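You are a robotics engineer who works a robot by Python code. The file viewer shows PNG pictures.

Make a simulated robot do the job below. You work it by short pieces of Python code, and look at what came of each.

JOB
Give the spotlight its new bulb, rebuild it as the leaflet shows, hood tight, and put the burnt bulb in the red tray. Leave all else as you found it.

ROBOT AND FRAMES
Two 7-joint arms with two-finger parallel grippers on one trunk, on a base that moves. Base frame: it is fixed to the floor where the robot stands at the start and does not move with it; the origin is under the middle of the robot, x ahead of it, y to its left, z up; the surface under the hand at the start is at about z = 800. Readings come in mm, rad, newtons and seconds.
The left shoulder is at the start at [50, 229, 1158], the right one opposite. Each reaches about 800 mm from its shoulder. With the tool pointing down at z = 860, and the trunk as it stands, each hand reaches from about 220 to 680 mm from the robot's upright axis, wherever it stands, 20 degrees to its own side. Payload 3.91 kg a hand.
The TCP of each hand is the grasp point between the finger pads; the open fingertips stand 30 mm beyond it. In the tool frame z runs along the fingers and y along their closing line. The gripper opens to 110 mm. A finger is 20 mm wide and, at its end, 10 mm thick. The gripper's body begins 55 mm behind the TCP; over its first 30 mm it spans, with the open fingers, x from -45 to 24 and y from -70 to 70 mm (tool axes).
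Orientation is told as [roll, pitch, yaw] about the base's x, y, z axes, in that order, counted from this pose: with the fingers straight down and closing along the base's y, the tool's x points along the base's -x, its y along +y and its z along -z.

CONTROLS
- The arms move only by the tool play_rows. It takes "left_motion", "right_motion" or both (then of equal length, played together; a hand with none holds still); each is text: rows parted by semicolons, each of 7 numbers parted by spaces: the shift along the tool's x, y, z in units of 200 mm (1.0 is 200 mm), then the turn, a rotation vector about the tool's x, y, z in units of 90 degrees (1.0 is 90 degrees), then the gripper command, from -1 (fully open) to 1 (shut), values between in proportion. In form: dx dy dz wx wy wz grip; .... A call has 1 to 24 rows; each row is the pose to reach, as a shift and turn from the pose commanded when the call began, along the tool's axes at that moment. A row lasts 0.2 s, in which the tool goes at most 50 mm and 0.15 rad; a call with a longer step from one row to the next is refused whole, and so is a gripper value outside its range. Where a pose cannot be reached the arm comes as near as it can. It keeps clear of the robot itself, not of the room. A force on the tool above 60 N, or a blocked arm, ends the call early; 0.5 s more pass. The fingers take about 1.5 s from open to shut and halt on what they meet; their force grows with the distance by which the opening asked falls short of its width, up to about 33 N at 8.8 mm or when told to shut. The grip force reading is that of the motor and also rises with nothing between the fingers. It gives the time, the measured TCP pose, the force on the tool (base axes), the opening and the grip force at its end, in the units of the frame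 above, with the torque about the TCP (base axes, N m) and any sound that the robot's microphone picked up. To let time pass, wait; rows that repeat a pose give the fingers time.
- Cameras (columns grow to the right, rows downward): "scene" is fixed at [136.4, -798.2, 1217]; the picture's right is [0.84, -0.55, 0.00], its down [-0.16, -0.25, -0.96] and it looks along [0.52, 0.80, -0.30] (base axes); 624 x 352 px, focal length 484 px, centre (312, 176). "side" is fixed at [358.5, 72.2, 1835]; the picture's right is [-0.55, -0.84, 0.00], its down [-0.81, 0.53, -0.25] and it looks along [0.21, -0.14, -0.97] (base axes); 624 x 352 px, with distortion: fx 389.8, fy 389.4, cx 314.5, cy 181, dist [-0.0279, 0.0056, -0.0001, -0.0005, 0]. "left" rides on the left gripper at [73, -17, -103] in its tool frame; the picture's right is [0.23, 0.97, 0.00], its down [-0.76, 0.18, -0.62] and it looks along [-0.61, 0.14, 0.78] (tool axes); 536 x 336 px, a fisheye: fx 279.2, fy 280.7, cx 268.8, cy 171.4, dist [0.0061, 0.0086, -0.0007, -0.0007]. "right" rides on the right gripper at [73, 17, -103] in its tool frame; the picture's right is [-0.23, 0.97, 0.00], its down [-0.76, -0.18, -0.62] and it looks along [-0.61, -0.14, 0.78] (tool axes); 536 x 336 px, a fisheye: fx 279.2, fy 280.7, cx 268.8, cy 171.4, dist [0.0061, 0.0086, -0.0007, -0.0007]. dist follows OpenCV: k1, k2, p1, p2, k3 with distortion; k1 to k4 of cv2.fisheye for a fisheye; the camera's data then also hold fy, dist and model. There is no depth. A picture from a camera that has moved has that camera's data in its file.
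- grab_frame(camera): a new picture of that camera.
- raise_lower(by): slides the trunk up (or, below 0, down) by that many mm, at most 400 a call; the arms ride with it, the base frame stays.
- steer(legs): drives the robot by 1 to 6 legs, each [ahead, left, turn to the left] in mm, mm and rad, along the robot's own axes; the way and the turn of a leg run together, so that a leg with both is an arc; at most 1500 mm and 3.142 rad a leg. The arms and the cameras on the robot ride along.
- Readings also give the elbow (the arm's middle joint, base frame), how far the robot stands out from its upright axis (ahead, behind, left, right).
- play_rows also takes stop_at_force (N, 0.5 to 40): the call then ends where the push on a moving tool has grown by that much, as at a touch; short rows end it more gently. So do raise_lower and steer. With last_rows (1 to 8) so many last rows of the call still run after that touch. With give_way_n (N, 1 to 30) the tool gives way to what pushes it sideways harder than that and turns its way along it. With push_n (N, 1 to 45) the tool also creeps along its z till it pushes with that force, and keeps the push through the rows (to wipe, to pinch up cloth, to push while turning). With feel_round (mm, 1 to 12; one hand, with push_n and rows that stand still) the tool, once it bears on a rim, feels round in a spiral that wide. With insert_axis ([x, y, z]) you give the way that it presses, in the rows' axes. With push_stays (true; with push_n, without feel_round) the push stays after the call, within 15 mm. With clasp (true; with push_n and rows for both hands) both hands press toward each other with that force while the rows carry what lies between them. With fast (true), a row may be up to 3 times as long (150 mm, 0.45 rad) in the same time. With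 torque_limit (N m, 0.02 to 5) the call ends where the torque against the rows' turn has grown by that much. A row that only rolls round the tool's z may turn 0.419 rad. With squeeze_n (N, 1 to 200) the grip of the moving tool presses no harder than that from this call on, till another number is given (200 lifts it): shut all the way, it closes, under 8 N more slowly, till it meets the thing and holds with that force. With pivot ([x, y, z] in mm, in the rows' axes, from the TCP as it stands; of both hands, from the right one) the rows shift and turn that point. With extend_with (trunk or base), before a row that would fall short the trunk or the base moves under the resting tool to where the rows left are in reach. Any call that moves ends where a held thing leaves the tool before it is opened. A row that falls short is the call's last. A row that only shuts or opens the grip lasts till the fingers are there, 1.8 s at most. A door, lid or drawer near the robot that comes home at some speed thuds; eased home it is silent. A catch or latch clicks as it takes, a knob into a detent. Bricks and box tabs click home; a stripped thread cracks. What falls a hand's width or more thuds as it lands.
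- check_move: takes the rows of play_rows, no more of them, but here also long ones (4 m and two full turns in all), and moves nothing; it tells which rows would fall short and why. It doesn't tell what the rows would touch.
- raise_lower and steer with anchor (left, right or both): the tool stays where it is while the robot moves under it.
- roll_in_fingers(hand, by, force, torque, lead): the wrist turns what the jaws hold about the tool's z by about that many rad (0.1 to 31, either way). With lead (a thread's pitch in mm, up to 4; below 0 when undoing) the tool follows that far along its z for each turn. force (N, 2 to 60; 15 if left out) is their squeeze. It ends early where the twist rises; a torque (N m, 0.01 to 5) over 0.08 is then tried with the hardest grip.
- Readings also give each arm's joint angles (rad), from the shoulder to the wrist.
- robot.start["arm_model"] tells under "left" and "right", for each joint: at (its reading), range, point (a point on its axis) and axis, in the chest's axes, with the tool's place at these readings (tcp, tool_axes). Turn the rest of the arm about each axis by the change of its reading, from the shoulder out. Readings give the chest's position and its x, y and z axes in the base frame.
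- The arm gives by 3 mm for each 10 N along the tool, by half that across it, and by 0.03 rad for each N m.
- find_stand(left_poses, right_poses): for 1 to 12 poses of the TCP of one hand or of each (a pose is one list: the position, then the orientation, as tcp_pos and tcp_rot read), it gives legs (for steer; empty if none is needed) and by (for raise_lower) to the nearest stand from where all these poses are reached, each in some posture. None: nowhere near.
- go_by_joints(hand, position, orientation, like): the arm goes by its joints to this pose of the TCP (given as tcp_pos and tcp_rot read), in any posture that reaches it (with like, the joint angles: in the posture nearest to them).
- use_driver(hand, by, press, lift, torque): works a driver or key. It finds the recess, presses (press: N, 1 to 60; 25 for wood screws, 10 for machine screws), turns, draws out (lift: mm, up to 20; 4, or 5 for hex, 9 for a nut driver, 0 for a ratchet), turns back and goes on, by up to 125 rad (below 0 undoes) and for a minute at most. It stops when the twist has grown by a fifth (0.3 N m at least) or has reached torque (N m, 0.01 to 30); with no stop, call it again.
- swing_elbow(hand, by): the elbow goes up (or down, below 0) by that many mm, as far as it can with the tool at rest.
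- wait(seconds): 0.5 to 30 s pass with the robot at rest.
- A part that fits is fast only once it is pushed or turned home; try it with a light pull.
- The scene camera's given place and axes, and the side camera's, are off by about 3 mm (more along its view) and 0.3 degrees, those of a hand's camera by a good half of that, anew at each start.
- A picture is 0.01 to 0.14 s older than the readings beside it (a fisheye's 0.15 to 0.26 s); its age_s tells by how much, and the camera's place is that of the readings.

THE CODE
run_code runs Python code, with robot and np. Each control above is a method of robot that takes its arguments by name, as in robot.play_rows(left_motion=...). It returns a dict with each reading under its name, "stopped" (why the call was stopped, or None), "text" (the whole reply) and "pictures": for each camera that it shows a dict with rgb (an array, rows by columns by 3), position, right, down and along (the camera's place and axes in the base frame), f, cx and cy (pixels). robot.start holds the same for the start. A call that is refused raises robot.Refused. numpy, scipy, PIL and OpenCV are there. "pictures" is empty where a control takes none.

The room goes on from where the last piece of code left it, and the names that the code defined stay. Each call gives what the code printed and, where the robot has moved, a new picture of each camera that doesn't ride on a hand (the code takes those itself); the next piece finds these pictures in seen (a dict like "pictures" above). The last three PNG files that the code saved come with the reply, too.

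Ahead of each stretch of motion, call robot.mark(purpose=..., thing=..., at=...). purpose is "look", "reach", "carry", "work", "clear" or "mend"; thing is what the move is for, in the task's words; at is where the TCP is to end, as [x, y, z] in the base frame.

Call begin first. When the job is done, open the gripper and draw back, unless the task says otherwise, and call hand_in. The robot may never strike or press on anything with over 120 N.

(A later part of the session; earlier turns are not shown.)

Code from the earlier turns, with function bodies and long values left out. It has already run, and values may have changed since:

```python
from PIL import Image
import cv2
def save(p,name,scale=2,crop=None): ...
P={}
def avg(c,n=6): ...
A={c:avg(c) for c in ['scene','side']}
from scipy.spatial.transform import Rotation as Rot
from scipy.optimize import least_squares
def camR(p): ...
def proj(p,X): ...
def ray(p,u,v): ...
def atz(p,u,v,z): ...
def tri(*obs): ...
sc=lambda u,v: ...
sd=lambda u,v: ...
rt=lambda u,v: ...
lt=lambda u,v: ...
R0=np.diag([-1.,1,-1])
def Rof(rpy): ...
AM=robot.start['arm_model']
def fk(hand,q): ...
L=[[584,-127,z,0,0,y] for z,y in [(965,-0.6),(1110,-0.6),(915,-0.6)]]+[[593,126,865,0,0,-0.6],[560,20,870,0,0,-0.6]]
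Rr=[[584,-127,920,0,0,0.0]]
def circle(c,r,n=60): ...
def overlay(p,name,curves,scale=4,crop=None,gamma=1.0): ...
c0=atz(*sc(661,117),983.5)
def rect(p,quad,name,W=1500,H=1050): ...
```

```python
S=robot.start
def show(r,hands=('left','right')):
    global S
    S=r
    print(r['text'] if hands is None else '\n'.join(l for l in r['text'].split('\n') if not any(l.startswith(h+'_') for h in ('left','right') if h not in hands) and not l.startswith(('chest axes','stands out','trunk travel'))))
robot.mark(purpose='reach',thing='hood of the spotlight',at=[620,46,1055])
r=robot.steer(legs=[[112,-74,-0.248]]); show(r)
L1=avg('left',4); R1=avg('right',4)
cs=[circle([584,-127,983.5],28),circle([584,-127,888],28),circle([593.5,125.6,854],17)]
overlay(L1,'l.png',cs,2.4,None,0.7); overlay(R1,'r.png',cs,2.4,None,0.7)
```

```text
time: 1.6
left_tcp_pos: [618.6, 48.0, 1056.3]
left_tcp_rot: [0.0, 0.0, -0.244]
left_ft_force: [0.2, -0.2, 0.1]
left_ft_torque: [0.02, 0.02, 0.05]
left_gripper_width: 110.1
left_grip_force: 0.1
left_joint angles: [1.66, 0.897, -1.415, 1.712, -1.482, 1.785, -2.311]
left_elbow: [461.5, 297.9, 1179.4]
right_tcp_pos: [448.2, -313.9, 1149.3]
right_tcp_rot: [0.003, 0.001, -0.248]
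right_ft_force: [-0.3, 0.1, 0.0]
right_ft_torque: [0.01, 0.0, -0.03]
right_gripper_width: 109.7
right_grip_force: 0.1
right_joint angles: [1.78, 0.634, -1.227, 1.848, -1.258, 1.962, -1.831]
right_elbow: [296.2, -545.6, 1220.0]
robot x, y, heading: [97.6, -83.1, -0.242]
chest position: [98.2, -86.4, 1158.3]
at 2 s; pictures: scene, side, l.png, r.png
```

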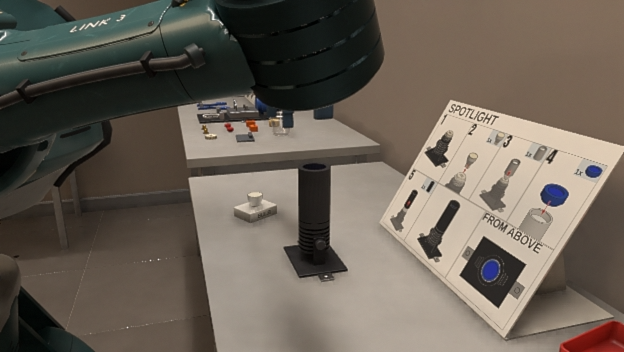

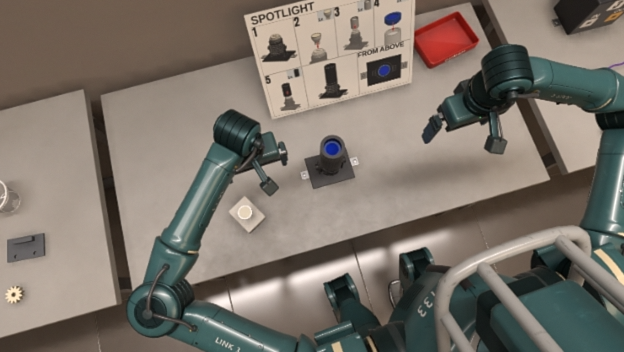

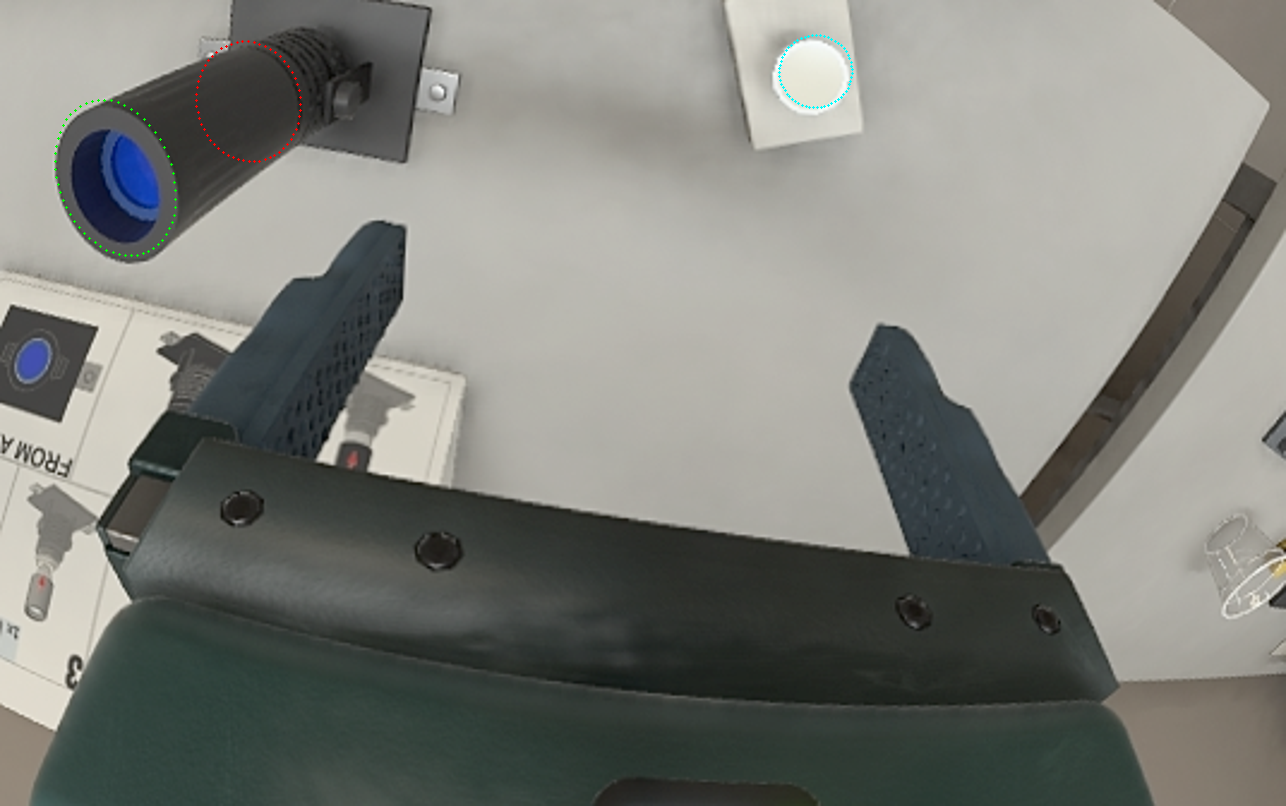

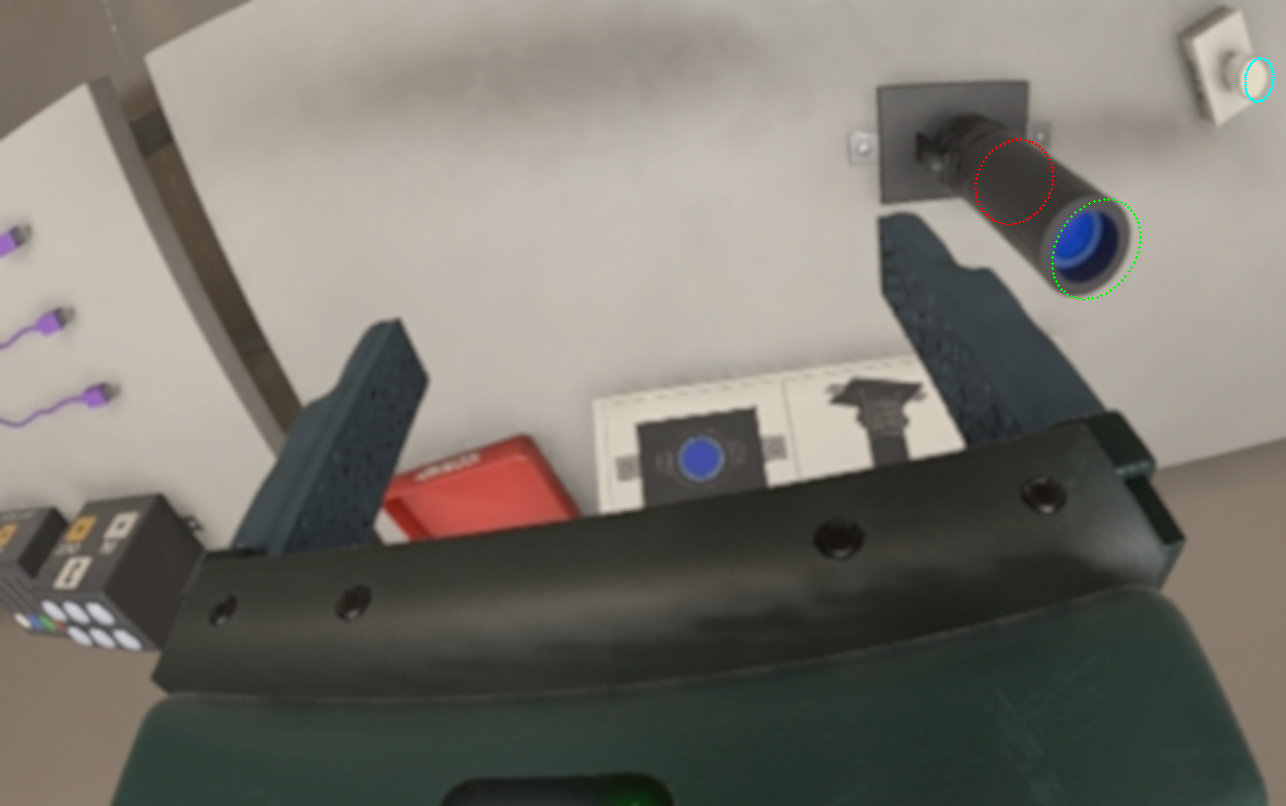

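```python
from scipy.spatial.transform import Slerp
CMD={h:[np.array(S[h+'_tcp_pos'],float),Rof(S[h+'_tcp_rot']),-1.0] for h in ('left','right')}
def G(w): return float(np.clip(1-2*w/110,-1,1))
def sync(h,r=None):
    r=r or S; CMD[h][0]=np.array(r[h+'_tcp_pos'],float); CMD[h][1]=Rof(r[h+'_tcp_rot'])
def rowtxt(h,poses):
    p0,Rr,_=CMD[h]; out=[]
    for p,R,g in poses:
        d=Rr.T@(np.array(p)-p0)/200; w=Rot.from_matrix(Rr.T@R).as_rotvec()/(np.pi/2)
        out.append(' '.join('%.5f'%x for x in [*d,*w,g]))
    return '; '.join(out)
def curve(pts,rad):
    pts=[np.array(p,float) for p in pts]; out=[pts[0]]
    for i in range(1,len(pts)-1):
        a,b,c=pts[i-1:i+2]; rr=rad[i-1] if hasattr(rad,'__len__') else rad
        la=np.linalg.norm(b-a); lc=np.linalg.norm(c-b)
        ra=min(rr,la*(0.5 if i>1 else 0.99)); rc=min(rr,lc*(0.5 if i<len(pts)-2 else 0.99))
        p=b+(a-b)/la*ra; q=b+(c-b)/lc*rc
        for t in np.linspace(0,1,15): out.append((1-t)**2*p+2*t*(1-t)*b+t*t*q)
    out.append(pts[-1]); return np.array(out)
def plan(h,pts,rpy=None,g=None,step=32,rad=35,n=None,rot_span=(0,1),g_from=0):
    p0,Ra,g0=CMD[h]; Rb=Ra if rpy is None else Rof(rpy); g=g0 if g is None else g
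    C=curve([p0]+list(pts),rad); s=np.r_[0,np.cumsum(np.linalg.norm(np.diff(C,axis=0),axis=1))]+1e-9*np.arange(len(C))
    ang=Rot.from_matrix(Ra.T@Rb).magnitude()
    n=n or int(max(2,np.ceil(1.25*s[-1]/step),np.ceil(1.25*ang/0.13/(rot_span[1]-rot_span[0]))))
    sl=Slerp([0,1],Rot.from_matrix([Ra,Rb])); out=[]
    for k in range(1,n+1):
        t=k/n; e=0.5*t+0.5*(3*t*t-2*t**3)
        p=np.array([np.interp(e*s[-1],s,C[:,j]) for j in range(3)])
        er=float(np.clip((e-rot_span[0])/(rot_span[1]-rot_span[0]),0,1))
        out.append((p,sl(er).as_matrix(),g if e>=g_from else g0))
    return out
def play(h,poses,quiet=False,**kw):
    global S
    r=robot.play_rows(**{h+'_motion':rowtxt(h,poses)},**kw); S=r
    CMD[h]=[np.array(poses[-1][0],float),poses[-1][1],poses[-1][2]]
    if r['stopped'] or any(k in kw for k in('push_n','give_way_n')): sync(h,r)
    if not quiet: show(r,(h,))
    return r
def check(h,poses): print(robot.check_move(**{h+'_motion':rowtxt(h,poses)})['text'])
def grip(h,g,**kw): return play(h,[(CMD[h][0],CMD[h][1],g)],**kw)
YL=-0.25
ps=plan('left',[[585,-127,1035]],[0,0,YL],G(84)); check('left',ps)
robot.mark(purpose='reach',thing='hood',at=[585,-127,965])
r=play('left',ps)
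L2=avg('left',4)
overlay(L2,'l.png',cs,2.4,None,0.7)
```

```text
every row is in reach
time: 3.7
left_tcp_pos: [584.0, -125.9, 1034.2]
left_tcp_rot: [0.003, 0.001, -0.252]
left_ft_force: [0.0, 0.6, -0.6]
left_ft_torque: [0.03, 0.01, 0.02]
left_gripper_width: 84.3
left_grip_force: 0.1
left_joint angles: [1.625, 0.428, -1.438, 1.564, -1.52, 1.73, -2.004]
left_elbow: [509.8, 160.3, 1179.2]
left joints allow a turn about the tool's z of: [0.873, -5.061]
robot x, y, heading: [98.0, -83.4, -0.242]
chest position: [98.4, -86.2, 1158.3]
at 4 s; pictures: scene, side, l.png
```

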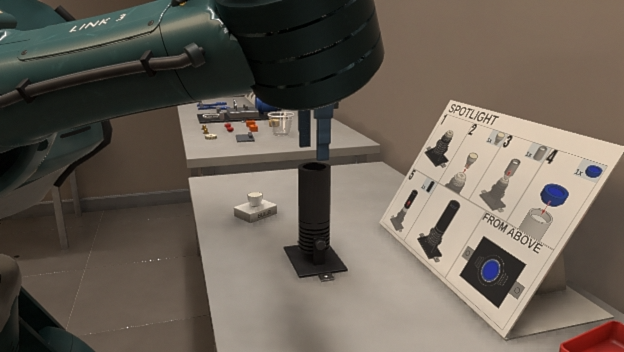

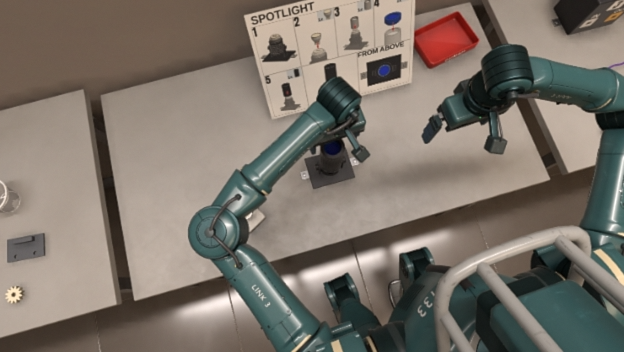

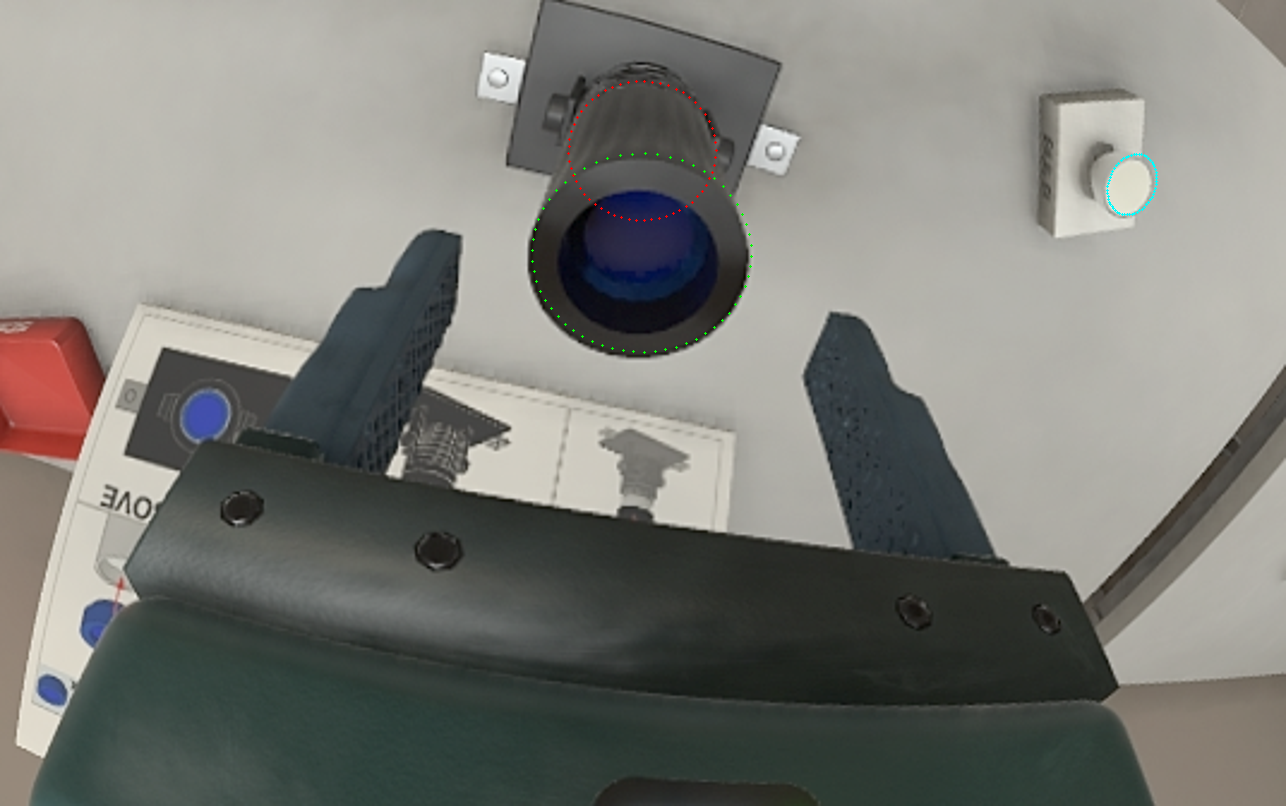

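```python
from scipy.ndimage import map_coordinates, gaussian_filter
def edges(p,c,r,angs=None,win=4,thr=4,sign=0):
    angs=np.linspace(0,2*np.pi,72,endpoint=False) if angs is None else np.radians(angs)
    img=np.array(p['rgb'],float); img=255*(img/255)**0.7; out=[]
    for a in angs:
        e=np.array([np.cos(a),np.sin(a),0]); t=np.array([-np.sin(a),np.cos(a),0])
        u0,u1,u2=proj(p,[c+r*e,c+r*e+0.1*t,c+(r+.1)*e]); tt=u1-u0; nn=np.array([tt[1],-tt[0]]); nn/=np.linalg.norm(nn)
        if nn@(u2-u0)<0: nn=-nn
        s=np.arange(-win,win+.01,0.1); q=u0+s[:,None]*nn-0.5
        pr=np.stack([map_coordinates(img[...,k],[q[:,1],q[:,0]],order=1) for k in range(3)],1)
        d=gaussian_filter(np.gradient(pr,0.1,axis=0),(5,0))
        gmag=np.linalg.norm(d,axis=1) if sign==0 else sign*d.sum(1)/1.73
        i=np.argmax(gmag)
        if gmag[i]>thr and 2<i<len(s)-3: out.append(u0+s[i]*nn)
    return np.array(out)
def fitc(obs,c,r,fixz=None,fixr=None):
    rs=[[ray(p,*u) for u in E] for p,E in obs]
    def f(x):
        z=x[2] if fixz is None else fixz; rr=x[3] if fixr is None else fixr; res=[]
        for R_ in rs:
            o=R_[0][0]; D=np.array([d for _,d in R_]); t=(z-o[2])/D[:,2]; X=o+D*t[:,None]
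            res+=list((np.hypot(X[:,0]-x[0],X[:,1]-x[1])-rr)*280/t)
        return np.r_[res,1e-4*(x[2]-z),1e-4*(x[3]-rr)]
    s=least_squares(f,[c[0],c[1],fixz or c[2],fixr or r],loss='soft_l1',f_scale=0.3); return s.x,round(float(np.median(np.abs(s.fun))),2),len(s.fun)
c=np.array([585,-127.5,983.5])
E2=edges(L2,c,20,win=3,sign=1); E1=edges(L1,c,20,win=3,sign=1)
print('inner',fitc([(L1,E1),(L2,E2)],c,20))
E2o=edges(L2,c,28,np.arange(-110,90,4),sign=1); E1o=edges(L1,c,28,np.arange(-170,10,4),sign=1)
print('outer',fitc([(L1,E1o),(L2,E2o)],c,28), fitc([(L2,E2o)],c,28,fixz=983.5))
S2=avg('scene',6)
Rt=Rof(S['left_tcp_rot']); T=np.array(S['left_tcp_pos'])
def fing(T,Rt,w):
    out=[]
    for sy in(-1,1):
        out.append(np.array([T+Rt@np.array([x,sy*(w/2+y),z]) for x in(-10,10) for y in(0,10) for z in np.arange(0,31,3)]))
    return out
overlay(S2,'o1.png',fing(T,Rt,84.3)+[circle(c,28)],12,(285,110,345,190),0.55)
overlay(L2,'o2.png',fing(T,Rt,84.3)+[circle(c,28)],5,(130,50,400,200),0.55)
```

```text
inner (array([ 586.34, -127.88,  982.97,   20.5 ]), 0.28, 137)
outer (array([ 586.45, -127.95,  983.05,   28.23]), 0.25, 97) (array([ 585.87, -127.86,  983.5 ,   28.3 ]), 0.11, 52)
at 4 s; pictures: o1.png, o2.png
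```

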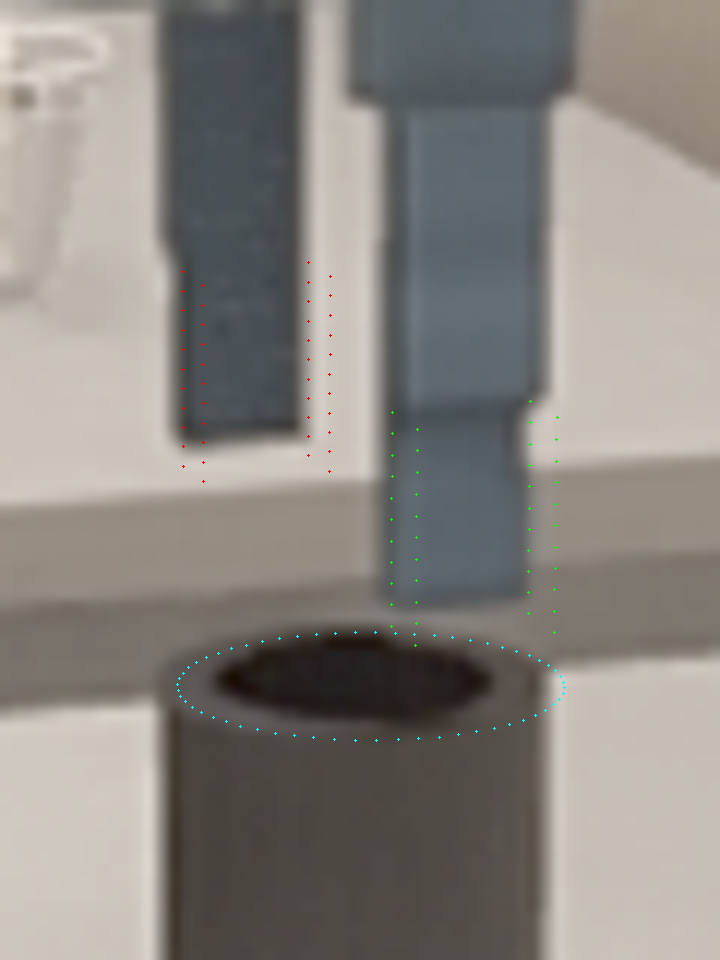

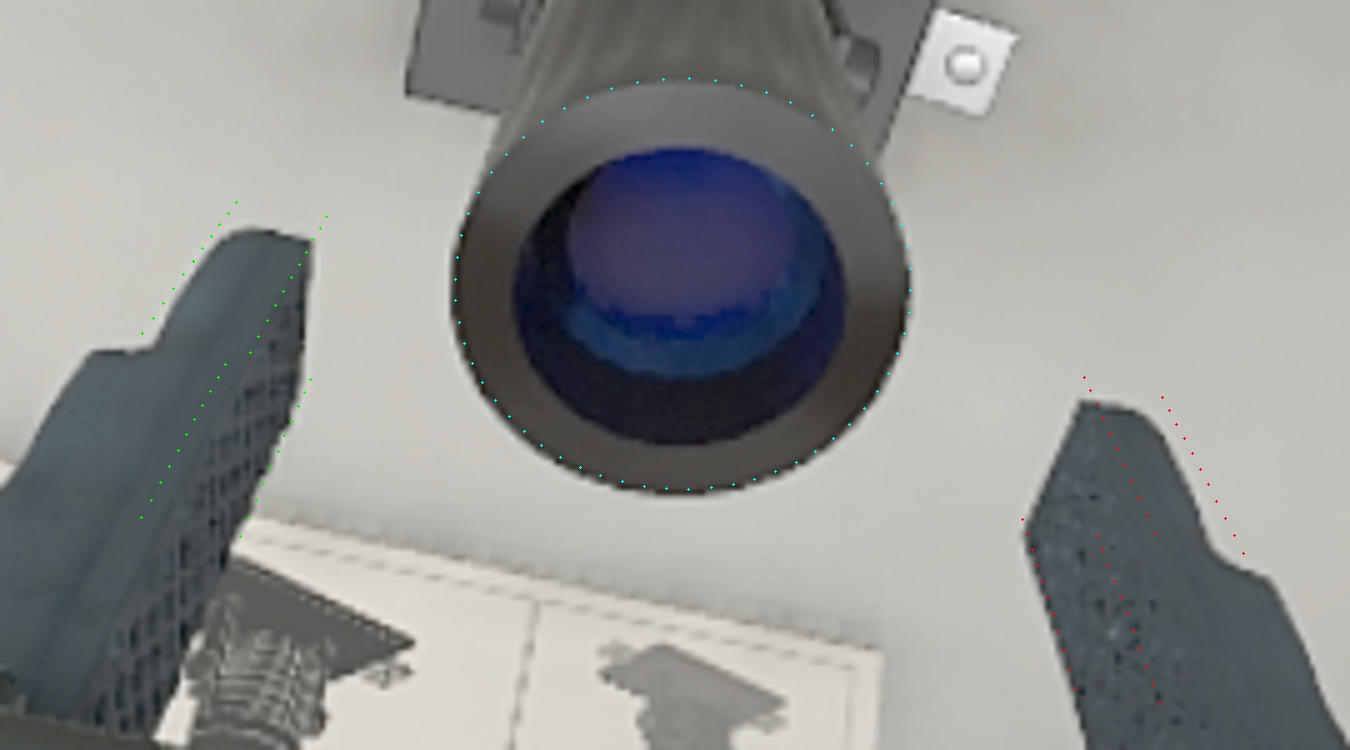

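```python
print(Rt.T@(L2['position']-T), camR(L2)@Rt)
r=play('left',plan('left',[[586.2,-128.4,963]],[0,0,YL],G(70),step=28))
L3=avg('left',4); S3=avg('scene',4)
def TR(h='left'): return np.array(S[h+'_tcp_pos'],float),Rof(S[h+'_tcp_rot'])
T,Rt=TR(); print(Rt.T@(L3['position']-T))
c=np.array([586.2,-127.9,983.1])
E=edges(L3,c,20.5,np.arange(90,240,4),win=5); print(fitc([(L3,E)],c,20.5,fixz=983.1))
overlay(S3,'o1.png',fing(T,Rt,70)+[circle(c,28)],12,(285,130,345,210),0.55)
overlay(L3,'o2.png',fing(T,Rt,70)+[circle(c,28.2),circle(c,20.5),circle([c[0],c[1],888],28.2)],2.4,None,0.55)
```

```text
[  71.94  -17.05 -104.08] [[ 0.23  0.97  0.  ]
 [-0.76  0.18 -0.62]
 [-0.61  0.14  0.78]]
time: 5.1
left_tcp_pos: [585.9, -128.2, 962.5]
left_tcp_rot: [0.003, 0.001, -0.252]
left_ft_force: [0.5, 0.0, -0.6]
left_ft_torque: [-0.01, 0.0, -0.01]
left_gripper_width: 69.9
left_grip_force: 0.0
left_joint angles: [1.511, 0.435, -1.515, 1.576, -1.623, 1.604, -2.009]
left_elbow: [511.3, 163.4, 1146.5]
left joints allow a turn about the tool's z of: [0.873, -5.061]
robot x, y, heading: [98.0, -83.4, -0.242]
chest position: [99.1, -85.1, 1161.5]
[  73.67  -16.77 -105.08]
(array([ 582.17, -126.19,  983.1 ,   17.45]), 0.36, 24)
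at 5 s; pictures: scene, side, o1.png, o2.png
```

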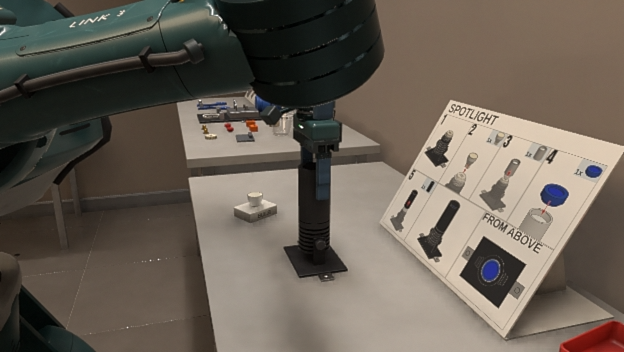

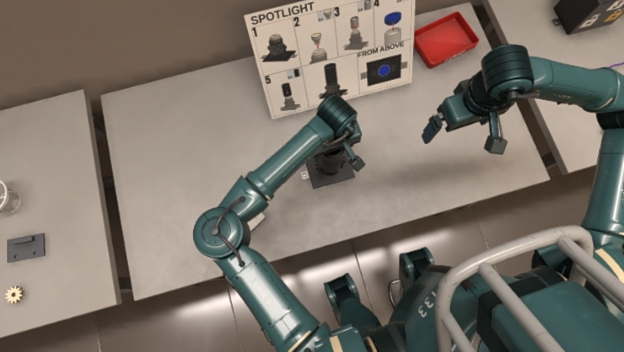

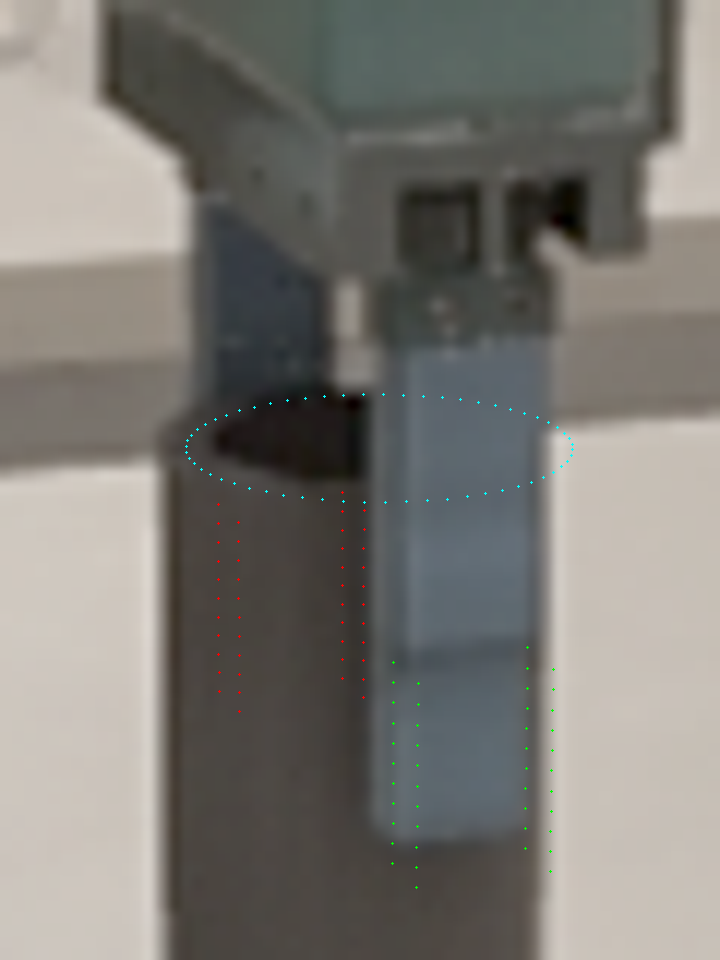

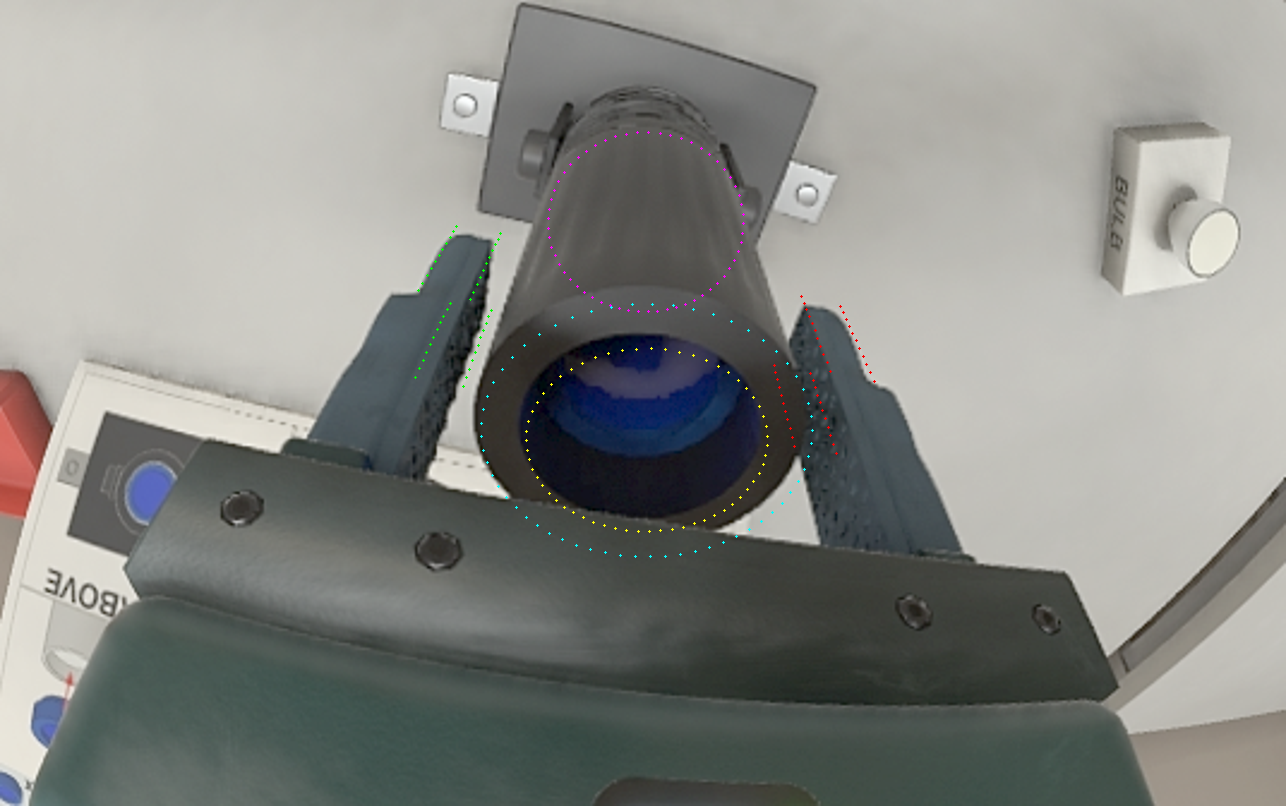

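```python
def tiles(items,name,scale,gamma=0.7):
    ims=[]
    for p,crop in items:
        rgb=(255*(np.array(p['rgb'])/255.)**gamma).astype(np.uint8); im=Image.fromarray(rgb).crop(crop)
        ims.append(np.array(im.resize((int(im.width*scale),int(im.height*scale)),Image.BICUBIC)))
    Image.fromarray(np.hstack(ims)).save(name)
tiles([(L1,(140,85,180,145)),(L2,(160,85,200,145)),(L3,(175,85,215,145))],'a.png',12)
tiles([(L1,(345,120,385,180)),(L2,(325,120,365,180)),(L3,(315,120,355,180))],'b.png',12)
for p,rp,tp in [(P['left'],[0,0.001,0.002],[470.1,256,1055]),(L1,[0,0,-0.244],[618.6,48,1056.3]),(L2,[.003,.001,-.252],[584,-125.9,1034.2]),(L3,[.003,.001,-.252],[585.9,-128.2,962.5])]:
    print(Rof(rp).T@(p['position']-tp), Rot.from_matrix(camR(p)@Rof(rp)).as_rotvec()*1000)
```

```text
[  73.14  -16.45 -103.73] [  566.79   450.69 -1288.39]
[  74.01  -16.88 -103.4 ] [  568.86   451.41 -1287.66]
[  71.94  -17.05 -104.08] [  565.82   449.54 -1287.78]
[  73.67  -16.77 -105.08] [  566.55   452.49 -1288.62]
at 5 s; pictures: a.png, b.png
```

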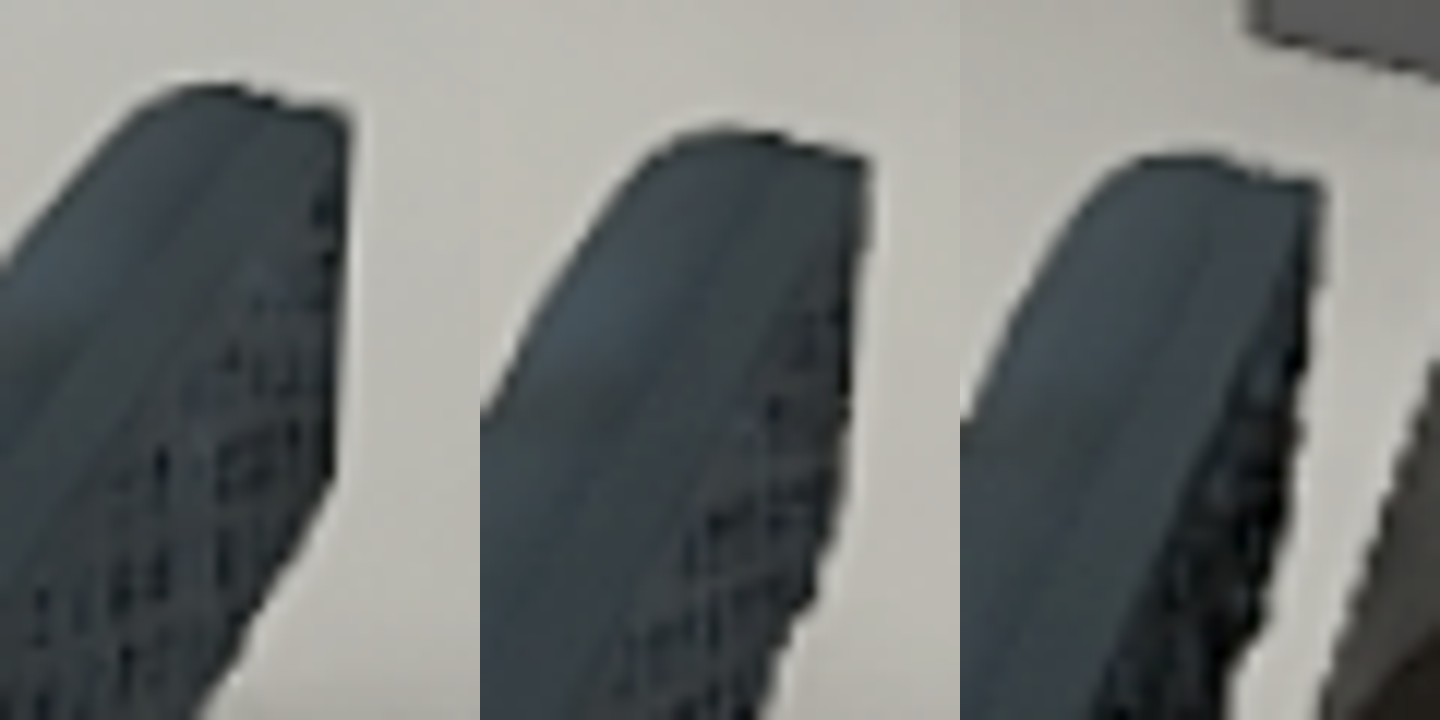

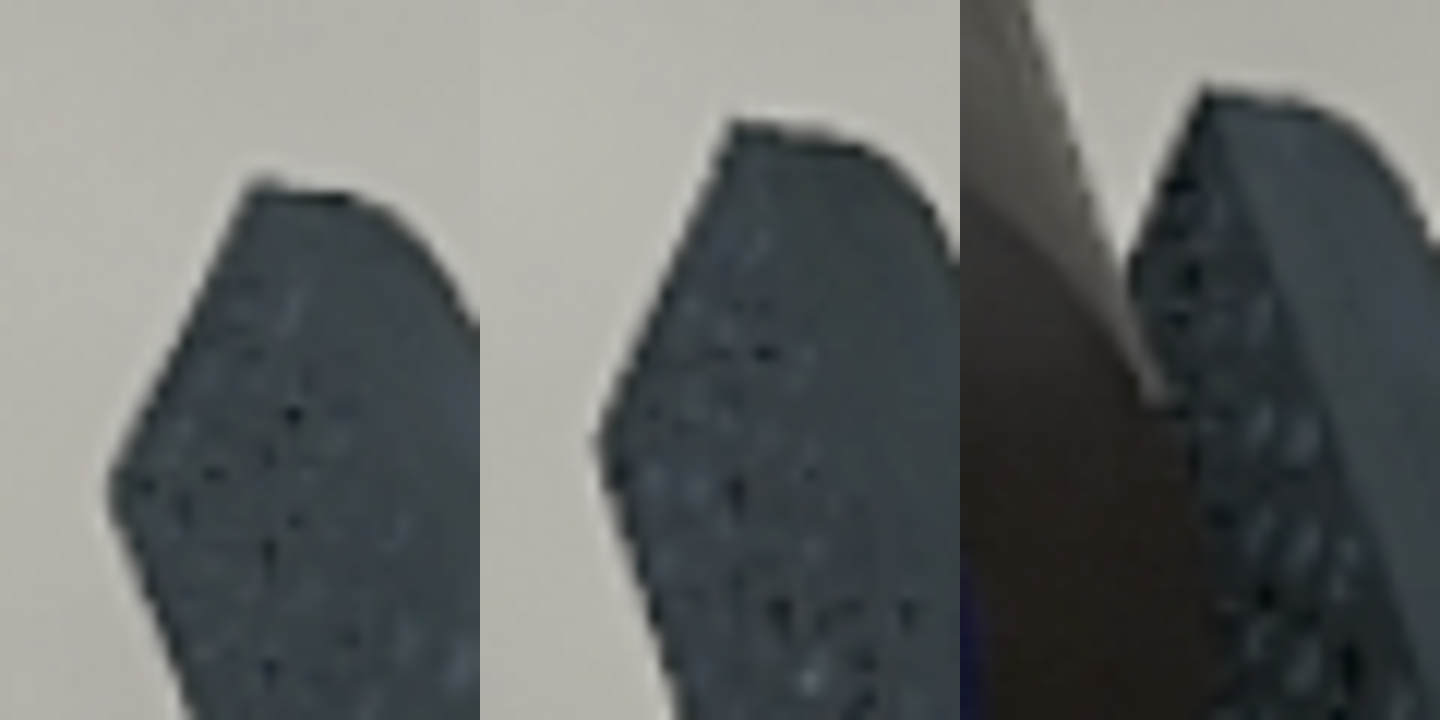

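```python
FO=[((10,-55.05),(140+354/12,85+106/12)),((-10,-55.05),(140+335/12,85+482/12)),((10,-42.15),(160+(874-480)/12,85+157/12)),((10,-34.95),(175+(1327-960)/12,85+180/12)),
    ((10,55.05),(345+250/12,120+177/12)),((-10,55.05),(345+103/12,120+487/12)),((10,42.15),(325+(730-480)/12,120+115/12)),((-10,42.15),(325+(591-480)/12,120+440/12)),((10,34.95),(315+(1203-960)/12,120+82/12))]
Rc0=Rot.from_rotvec([.567,.451,-1.288]).as_matrix(); pc0=np.array([73.2,-16.8,-104.0])
def mk(p,pc,Rc,T=np.zeros(3),Rt=np.eye(3)):
    q=dict(p); M=Rc@Rt.T; q['position']=T+Rt@pc; q['right'],q['down'],q['along']=M; return q
def f(x):
    q=mk(L1,pc0+x[:3],Rc0@Rot.from_rotvec(x[3:6]).as_matrix())
    res=[(proj(q,[a[0]/10*x[6],a[1],x[7]])[0]-np.array(u))/0.3 for a,u in FO]
    return np.r_[np.ravel(res),x[:3]/1.5,x[3:6]/0.003]
s=least_squares(f,[0,0,0,0,0,0,10,28]); print(s.x[:3],s.x[3:6]*1000,s.x[6:],s.fun[:18]*.3)
PC={'left':pc0+s.x[:3]}; RC={'left':Rc0@Rot.from_rotvec(s.x[3:6]).as_matrix()}
V=[(L1,[0,0,-0.244],[618.6,48,1056.3]),(L2,[.003,.001,-.252],[584,-125.9,1034.2]),(L3,[.003,.001,-.252],[585.9,-128.2,962.5])]
Q=[mk(p,PC['left'],RC['left'],np.array(t),Rof(rp)) for p,rp,t in V]
c3=atz(L3,640/2.4,418/2.4,983.1)
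E3=edges(L3,c3,20.3,np.arange(80,260,4),win=4,sign=1); E3o=edges(L3,c3,28,np.r_[np.arange(-120,-80,3),np.arange(40,80,3)],win=4,sign=1)
for EE,rr in [((E1,E2,E3),20.5),((E1o,E2o,E3o),28.2)]:
    print(fitc(list(zip(Q,EE)),c,rr),fitc(list(zip(Q,EE))[1:],c,rr))
    for q,E in zip(Q,EE): print('  ',fitc([(q,E)],c,rr,fixz=981),fitc([(q,E)],c,rr,fixr=rr))
```

```text
[-0.04  0.16 -0.  ] [ 1.49  0.35 -0.74] [ 9.47 27.22] [-0.25  0.21 -0.04 -0.18 -0.07 -0.24  0.59  0.14  0.39 -0.07  0.07  0.24  0.25  0.01  0.05  0.03 -0.98 -0.12]
(array([ 585.4 , -127.21,  983.56,   20.48]), 0.47, 145) (array([ 602.46, -127.75,  948.64,   25.13]), 0.14, 82)
   (array([ 588.07, -130.28,  981.  ,   20.71]), 0.15, 65) (array([ 587.62, -128.48,  982.8 ,   20.5 ]), 0.15, 65)
   (array([ 586.52, -127.11,  981.  ,   20.82]), 0.14, 74) (array([ 585.34, -127.06,  983.39,   20.5 ]), 0.14, 74)
   (array([ 578.14, -128.11,  981.  ,   19.19]), 0.35, 10) (array([ 582.73, -128.23,  975.16,   20.5 ]), 0.35, 10)
(array([ 586.69, -128.68,  983.2 ,   27.63]), 1.07, 115) (array([ 590.83, -127.54,  971.54,   30.75]), 0.32, 70)
   (array([ 588.  , -130.19,  981.  ,   28.84]), 0.1, 47) (array([ 587.02, -126.22,  984.96,   28.2 ]), 0.1, 47)
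   (array([ 586.49, -127.13,  981.  ,   28.78]), 0.11, 52) (array([ 584.93, -127.07,  984.16,   28.2 ]), 0.11, 52)
   (array([ 584.53, -128.78,  981.  ,   28.2 ]), 0.06, 20) (array([ 584.53, -128.78,  981.  ,   28.2 ]), 0.06, 20)
at 5 s; pictures: none, as the robot has not moved
```

```python
q=Q[2]
m=np.array([(475,410),(805,412),(640,286),(720,528),(500,487)])/2.4
x,_,_=fitc([(q,m)],c,28.2,fixr=28.2); print(x)
E3o=edges(q,x[:3],28.2,np.arange(0,360,3),win=2.5,thr=1.5); E3=edges(q,x[:3],20.5,np.arange(30,330,3),win=2.5,thr=1.5,sign=1)
for rr in (27.5,28,28.5):
    print(rr,fitc([(q,E3o)],x[:3],rr,fixr=rr),fitc([(Q[1],E2o)],x[:3],rr,fixr=rr))
print(fitc([(q,E3o),(Q[1],E2o)],c,28),fitc([(q,E3),(Q[1],E2)],c,20))
x,_,_=fitc([(q,E3o),(Q[1],E2o)],c,28)
overlay(q,'o2.png',[circle(x[:3],x[3]),circle([x[0],x[1],x[2]-95],x[3])],4,(150,0,400,240),0.55)
print('screws',tri((Q[0],437/2.4,91/2.4),(Q[1],775/2.4,150/2.4),(Q[2],807/2.4,194/2.4)),tri((Q[1],498/2.4,77/2.4),(Q[2],465/2.4,104/2.4)))
for z in(800,804,808): print(z,(atz(Q[1],775/2.4,150/2.4,z)+atz(Q[1],498/2.4,77/2.4,z))/2,(atz(Q[2],807/2.4,194/2.4,z)+atz(Q[2],465/2.4,104/2.4,z))/2)
print('bulb',tri((Q[0],812/2.4,77/2.4),(Q[1],1129/2.4,186/2.4),(Q[2],1213/2.4,242/2.4)))
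```

```text
[ 584.61 -128.85  980.67   28.2 ]
27.5 (array([ 582.56, -128.67,  983.19,   27.5 ]), 0.17, 102) (array([ 583.05, -127.  ,  987.98,   27.5 ]), 0.11, 52)
28 (array([ 583.86, -128.72,  981.68,   28.  ]), 0.17, 102) (array([ 584.39, -127.05,  985.25,   28.  ]), 0.11, 52)
28.5 (array([ 585.16, -128.76,  980.16,   28.5 ]), 0.17, 102) (array([ 585.74, -127.1 ,  982.52,   28.5 ]), 0.11, 52)
(array([ 588.82, -128.77,  975.89,   29.89]), 0.42, 152) (array([ 588.94, -128.78,  976.03,   21.62]), 0.4, 170)
screws (array([606.28, -60.57, 808.35]), [1.2, 1.1, 1.1]) (array([ 562.36, -194.04,  816.12]), [0.5, 0.5])
800 [ 586.96 -127.56  800.  ] [ 586.82 -128.95  800.  ]
804 [ 586.04 -127.52  804.  ] [ 585.68 -128.91  804.  ]
808 [ 585.12 -127.48  808.  ] [ 584.54 -128.87  808.  ]
bulb (array([596.24, 126.01, 850.02]), [1.6, 1.9, 1.5])
at 5 s; pictures: o2.png
```

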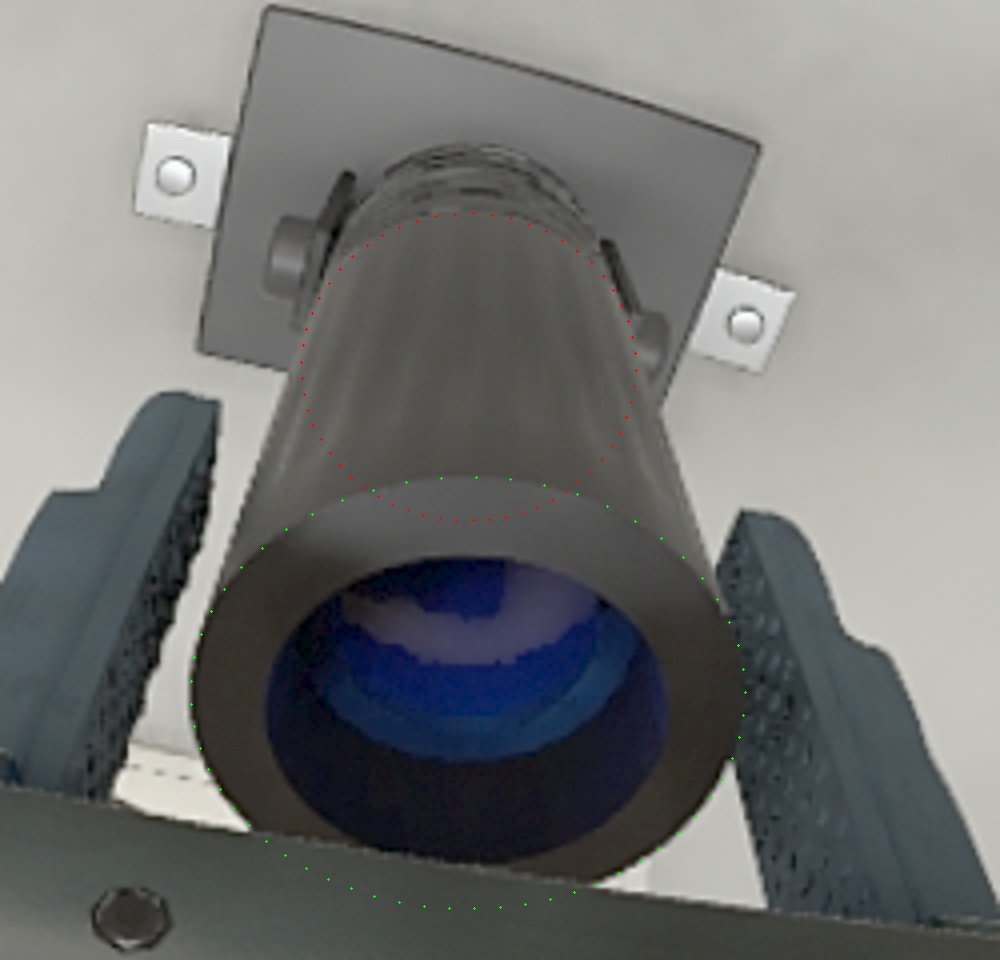

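```python
AX=np.array([585.4,-129.0])
r=play('left',[([*AX,963],Rof([0,0,YL]),G(56)),([*AX,963],Rof([0,0,YL]),1.0)])
L4=avg('left',3)
robot.mark(purpose='work',thing='hood',at=[585,-129,970])
if np.linalg.norm(r['left_ft_force'])<12:
    r=robot.roll_in_fingers(hand='left',by=-18,force=25,torque=1.5,lead=-3); show(r,('left',))
L5=avg('left',3); S5=avg('scene',4)
overlay(L5,'l.png',[],2.2,None,0.55); overlay(S5,'s.png',[],6,(250,110,380,290),0.55)
```

```text
time: 6.2
left_tcp_pos: [585.6, -128.4, 962.4]
left_tcp_rot: [0.004, 0.001, -0.25]
left_ft_force: [1.8, 2.6, 0.2]
left_ft_torque: [-0.05, 0.04, 0.02]
left_gripper_width: 57.7
left_grip_force: 32.7
left_joint angles: [1.511, 0.431, -1.515, 1.576, -1.623, 1.606, -2.005]
left_elbow: [511.3, 163.4, 1146.5]
left joints allow a turn about the tool's z of: [0.873, -5.061]
robot x, y, heading: [98.0, -83.4, -0.242]
chest position: [99.3, -84.8, 1161.4]
time: 48.5
left_tcp_pos: [585.5, -127.1, 974.9]
left_tcp_rot: [-0.007, -0.003, 2.039]
left_ft_force: [0.3, -0.6, -0.1]
left_mean force: [-0.43, -0.09, -2.0]
left_ft_torque: [-0.02, -0.01, 0.01]
left_gripper_width: 72.8
left_grip_force: 0.0
left_joint angles: [1.452, 0.426, -1.403, 1.581, -1.681, 1.695, 0.284]
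left_elbow: [510.6, 164.2, 1131.2]
robot x, y, heading: [98.0, -83.4, -0.242]
chest position: [99.3, -85.1, 1161.5]
fingers rolled: -17.994
strokes: 7
at 49 s; pictures: scene, side, l.png, s.png
```

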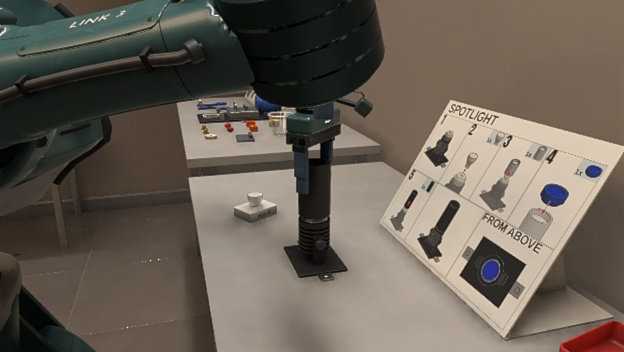

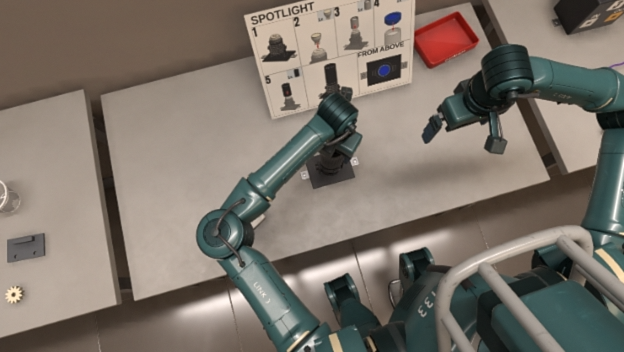

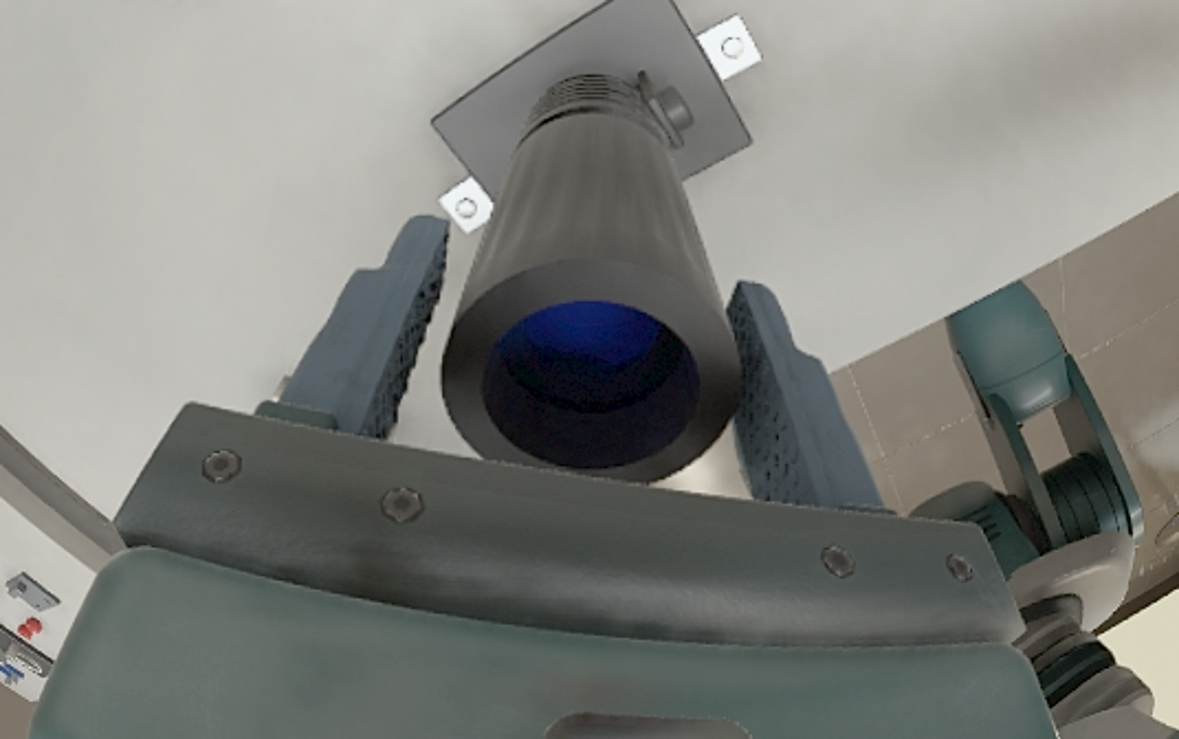

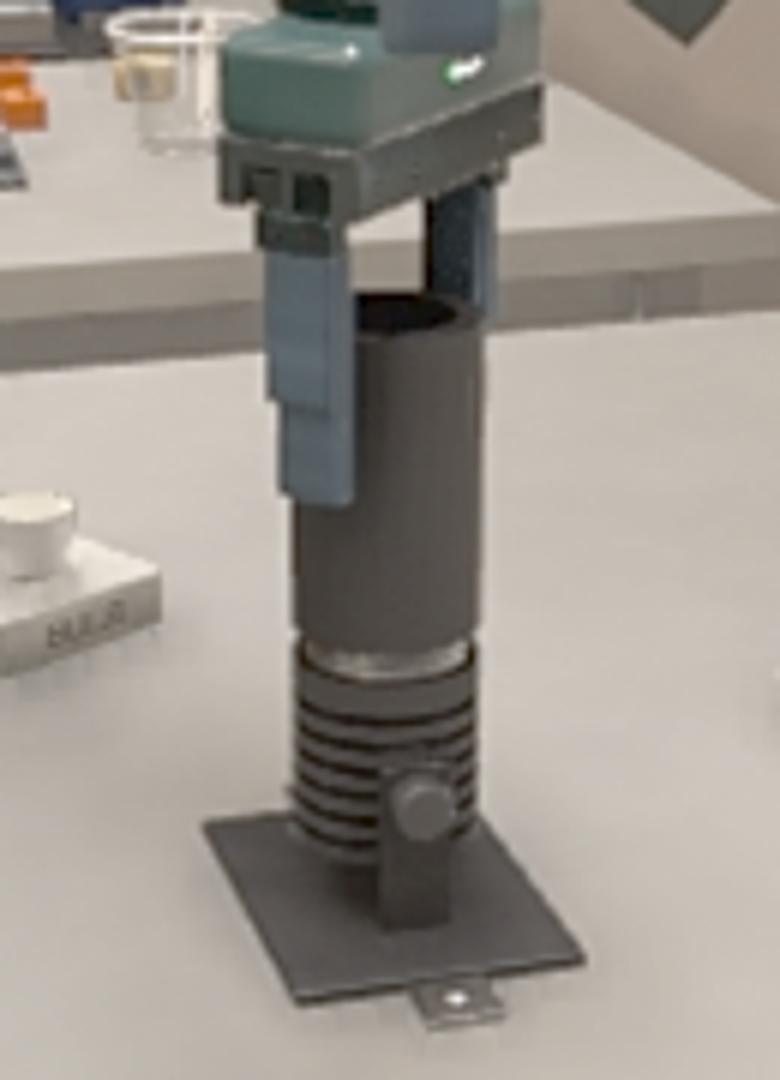

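```python
def prof(p,u0,u1,v0,v1): return np.array(p['rgb'],float)[v0:v1,u0:u1].mean((1,2)).round()
print(prof(A['scene'],311,318,154,175)); print(prof(S5,311,318,154,175))
print(prof(A['scene'],307,322,214,230)); print(prof(S5,307,322,214,230))
T5,R5=TR()
r=robot.roll_in_fingers(hand='left',by=-12,force=25,torque=1.5,lead=-3); show(r,('left',))
L6=avg('left',3); S6=avg('scene',4)
overlay(L6,'l.png',[],2.2,None,0.55); overlay(S6,'s.png',[],6,(250,110,380,290),0.55)
```

```text
[85. 84. 84. 83. 65. 61. 62. 63. 59. 35. 16. 16. 16. 16. 13. 25. 61. 47. 30. 29. 29.]
[87. 86. 90. 94. 39.  1.  2.  2.  2.  2.  2.  7. 18. 18. 18. 17. 18. 18. 17. 17. 17.]
[31. 31. 31. 31. 31. 31. 31. 32. 31. 22. 32. 33. 32. 33. 34. 16.]
[27. 27. 27. 26. 28. 44. 52. 55. 59. 24. 23. 29. 28. 29. 30. 13.]
time: 63.5
left_tcp_pos: [584.7, -129.2, 980.1]
left_tcp_rot: [-0.004, -0.003, -1.797]
left_ft_force: [-0.7, 0.5, -0.5]
left_ft_torque: [0.0, -0.02, 0.01]
left_gripper_width: 57.5
left_grip_force: 22.8
left_joint angles: [1.389, 0.41, -1.295, 1.576, -1.735, 1.77, 2.719]
left_elbow: [507.9, 155.3, 1112.8]
robot x, y, heading: [98.0, -83.4, -0.242]
chest position: [99.3, -85.1, 1161.4]
fingers rolled: -5.585
strokes: 3
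stopped: it has come off its thread and is still held
at 64 s; pictures: scene, side, l.png, s.png
```

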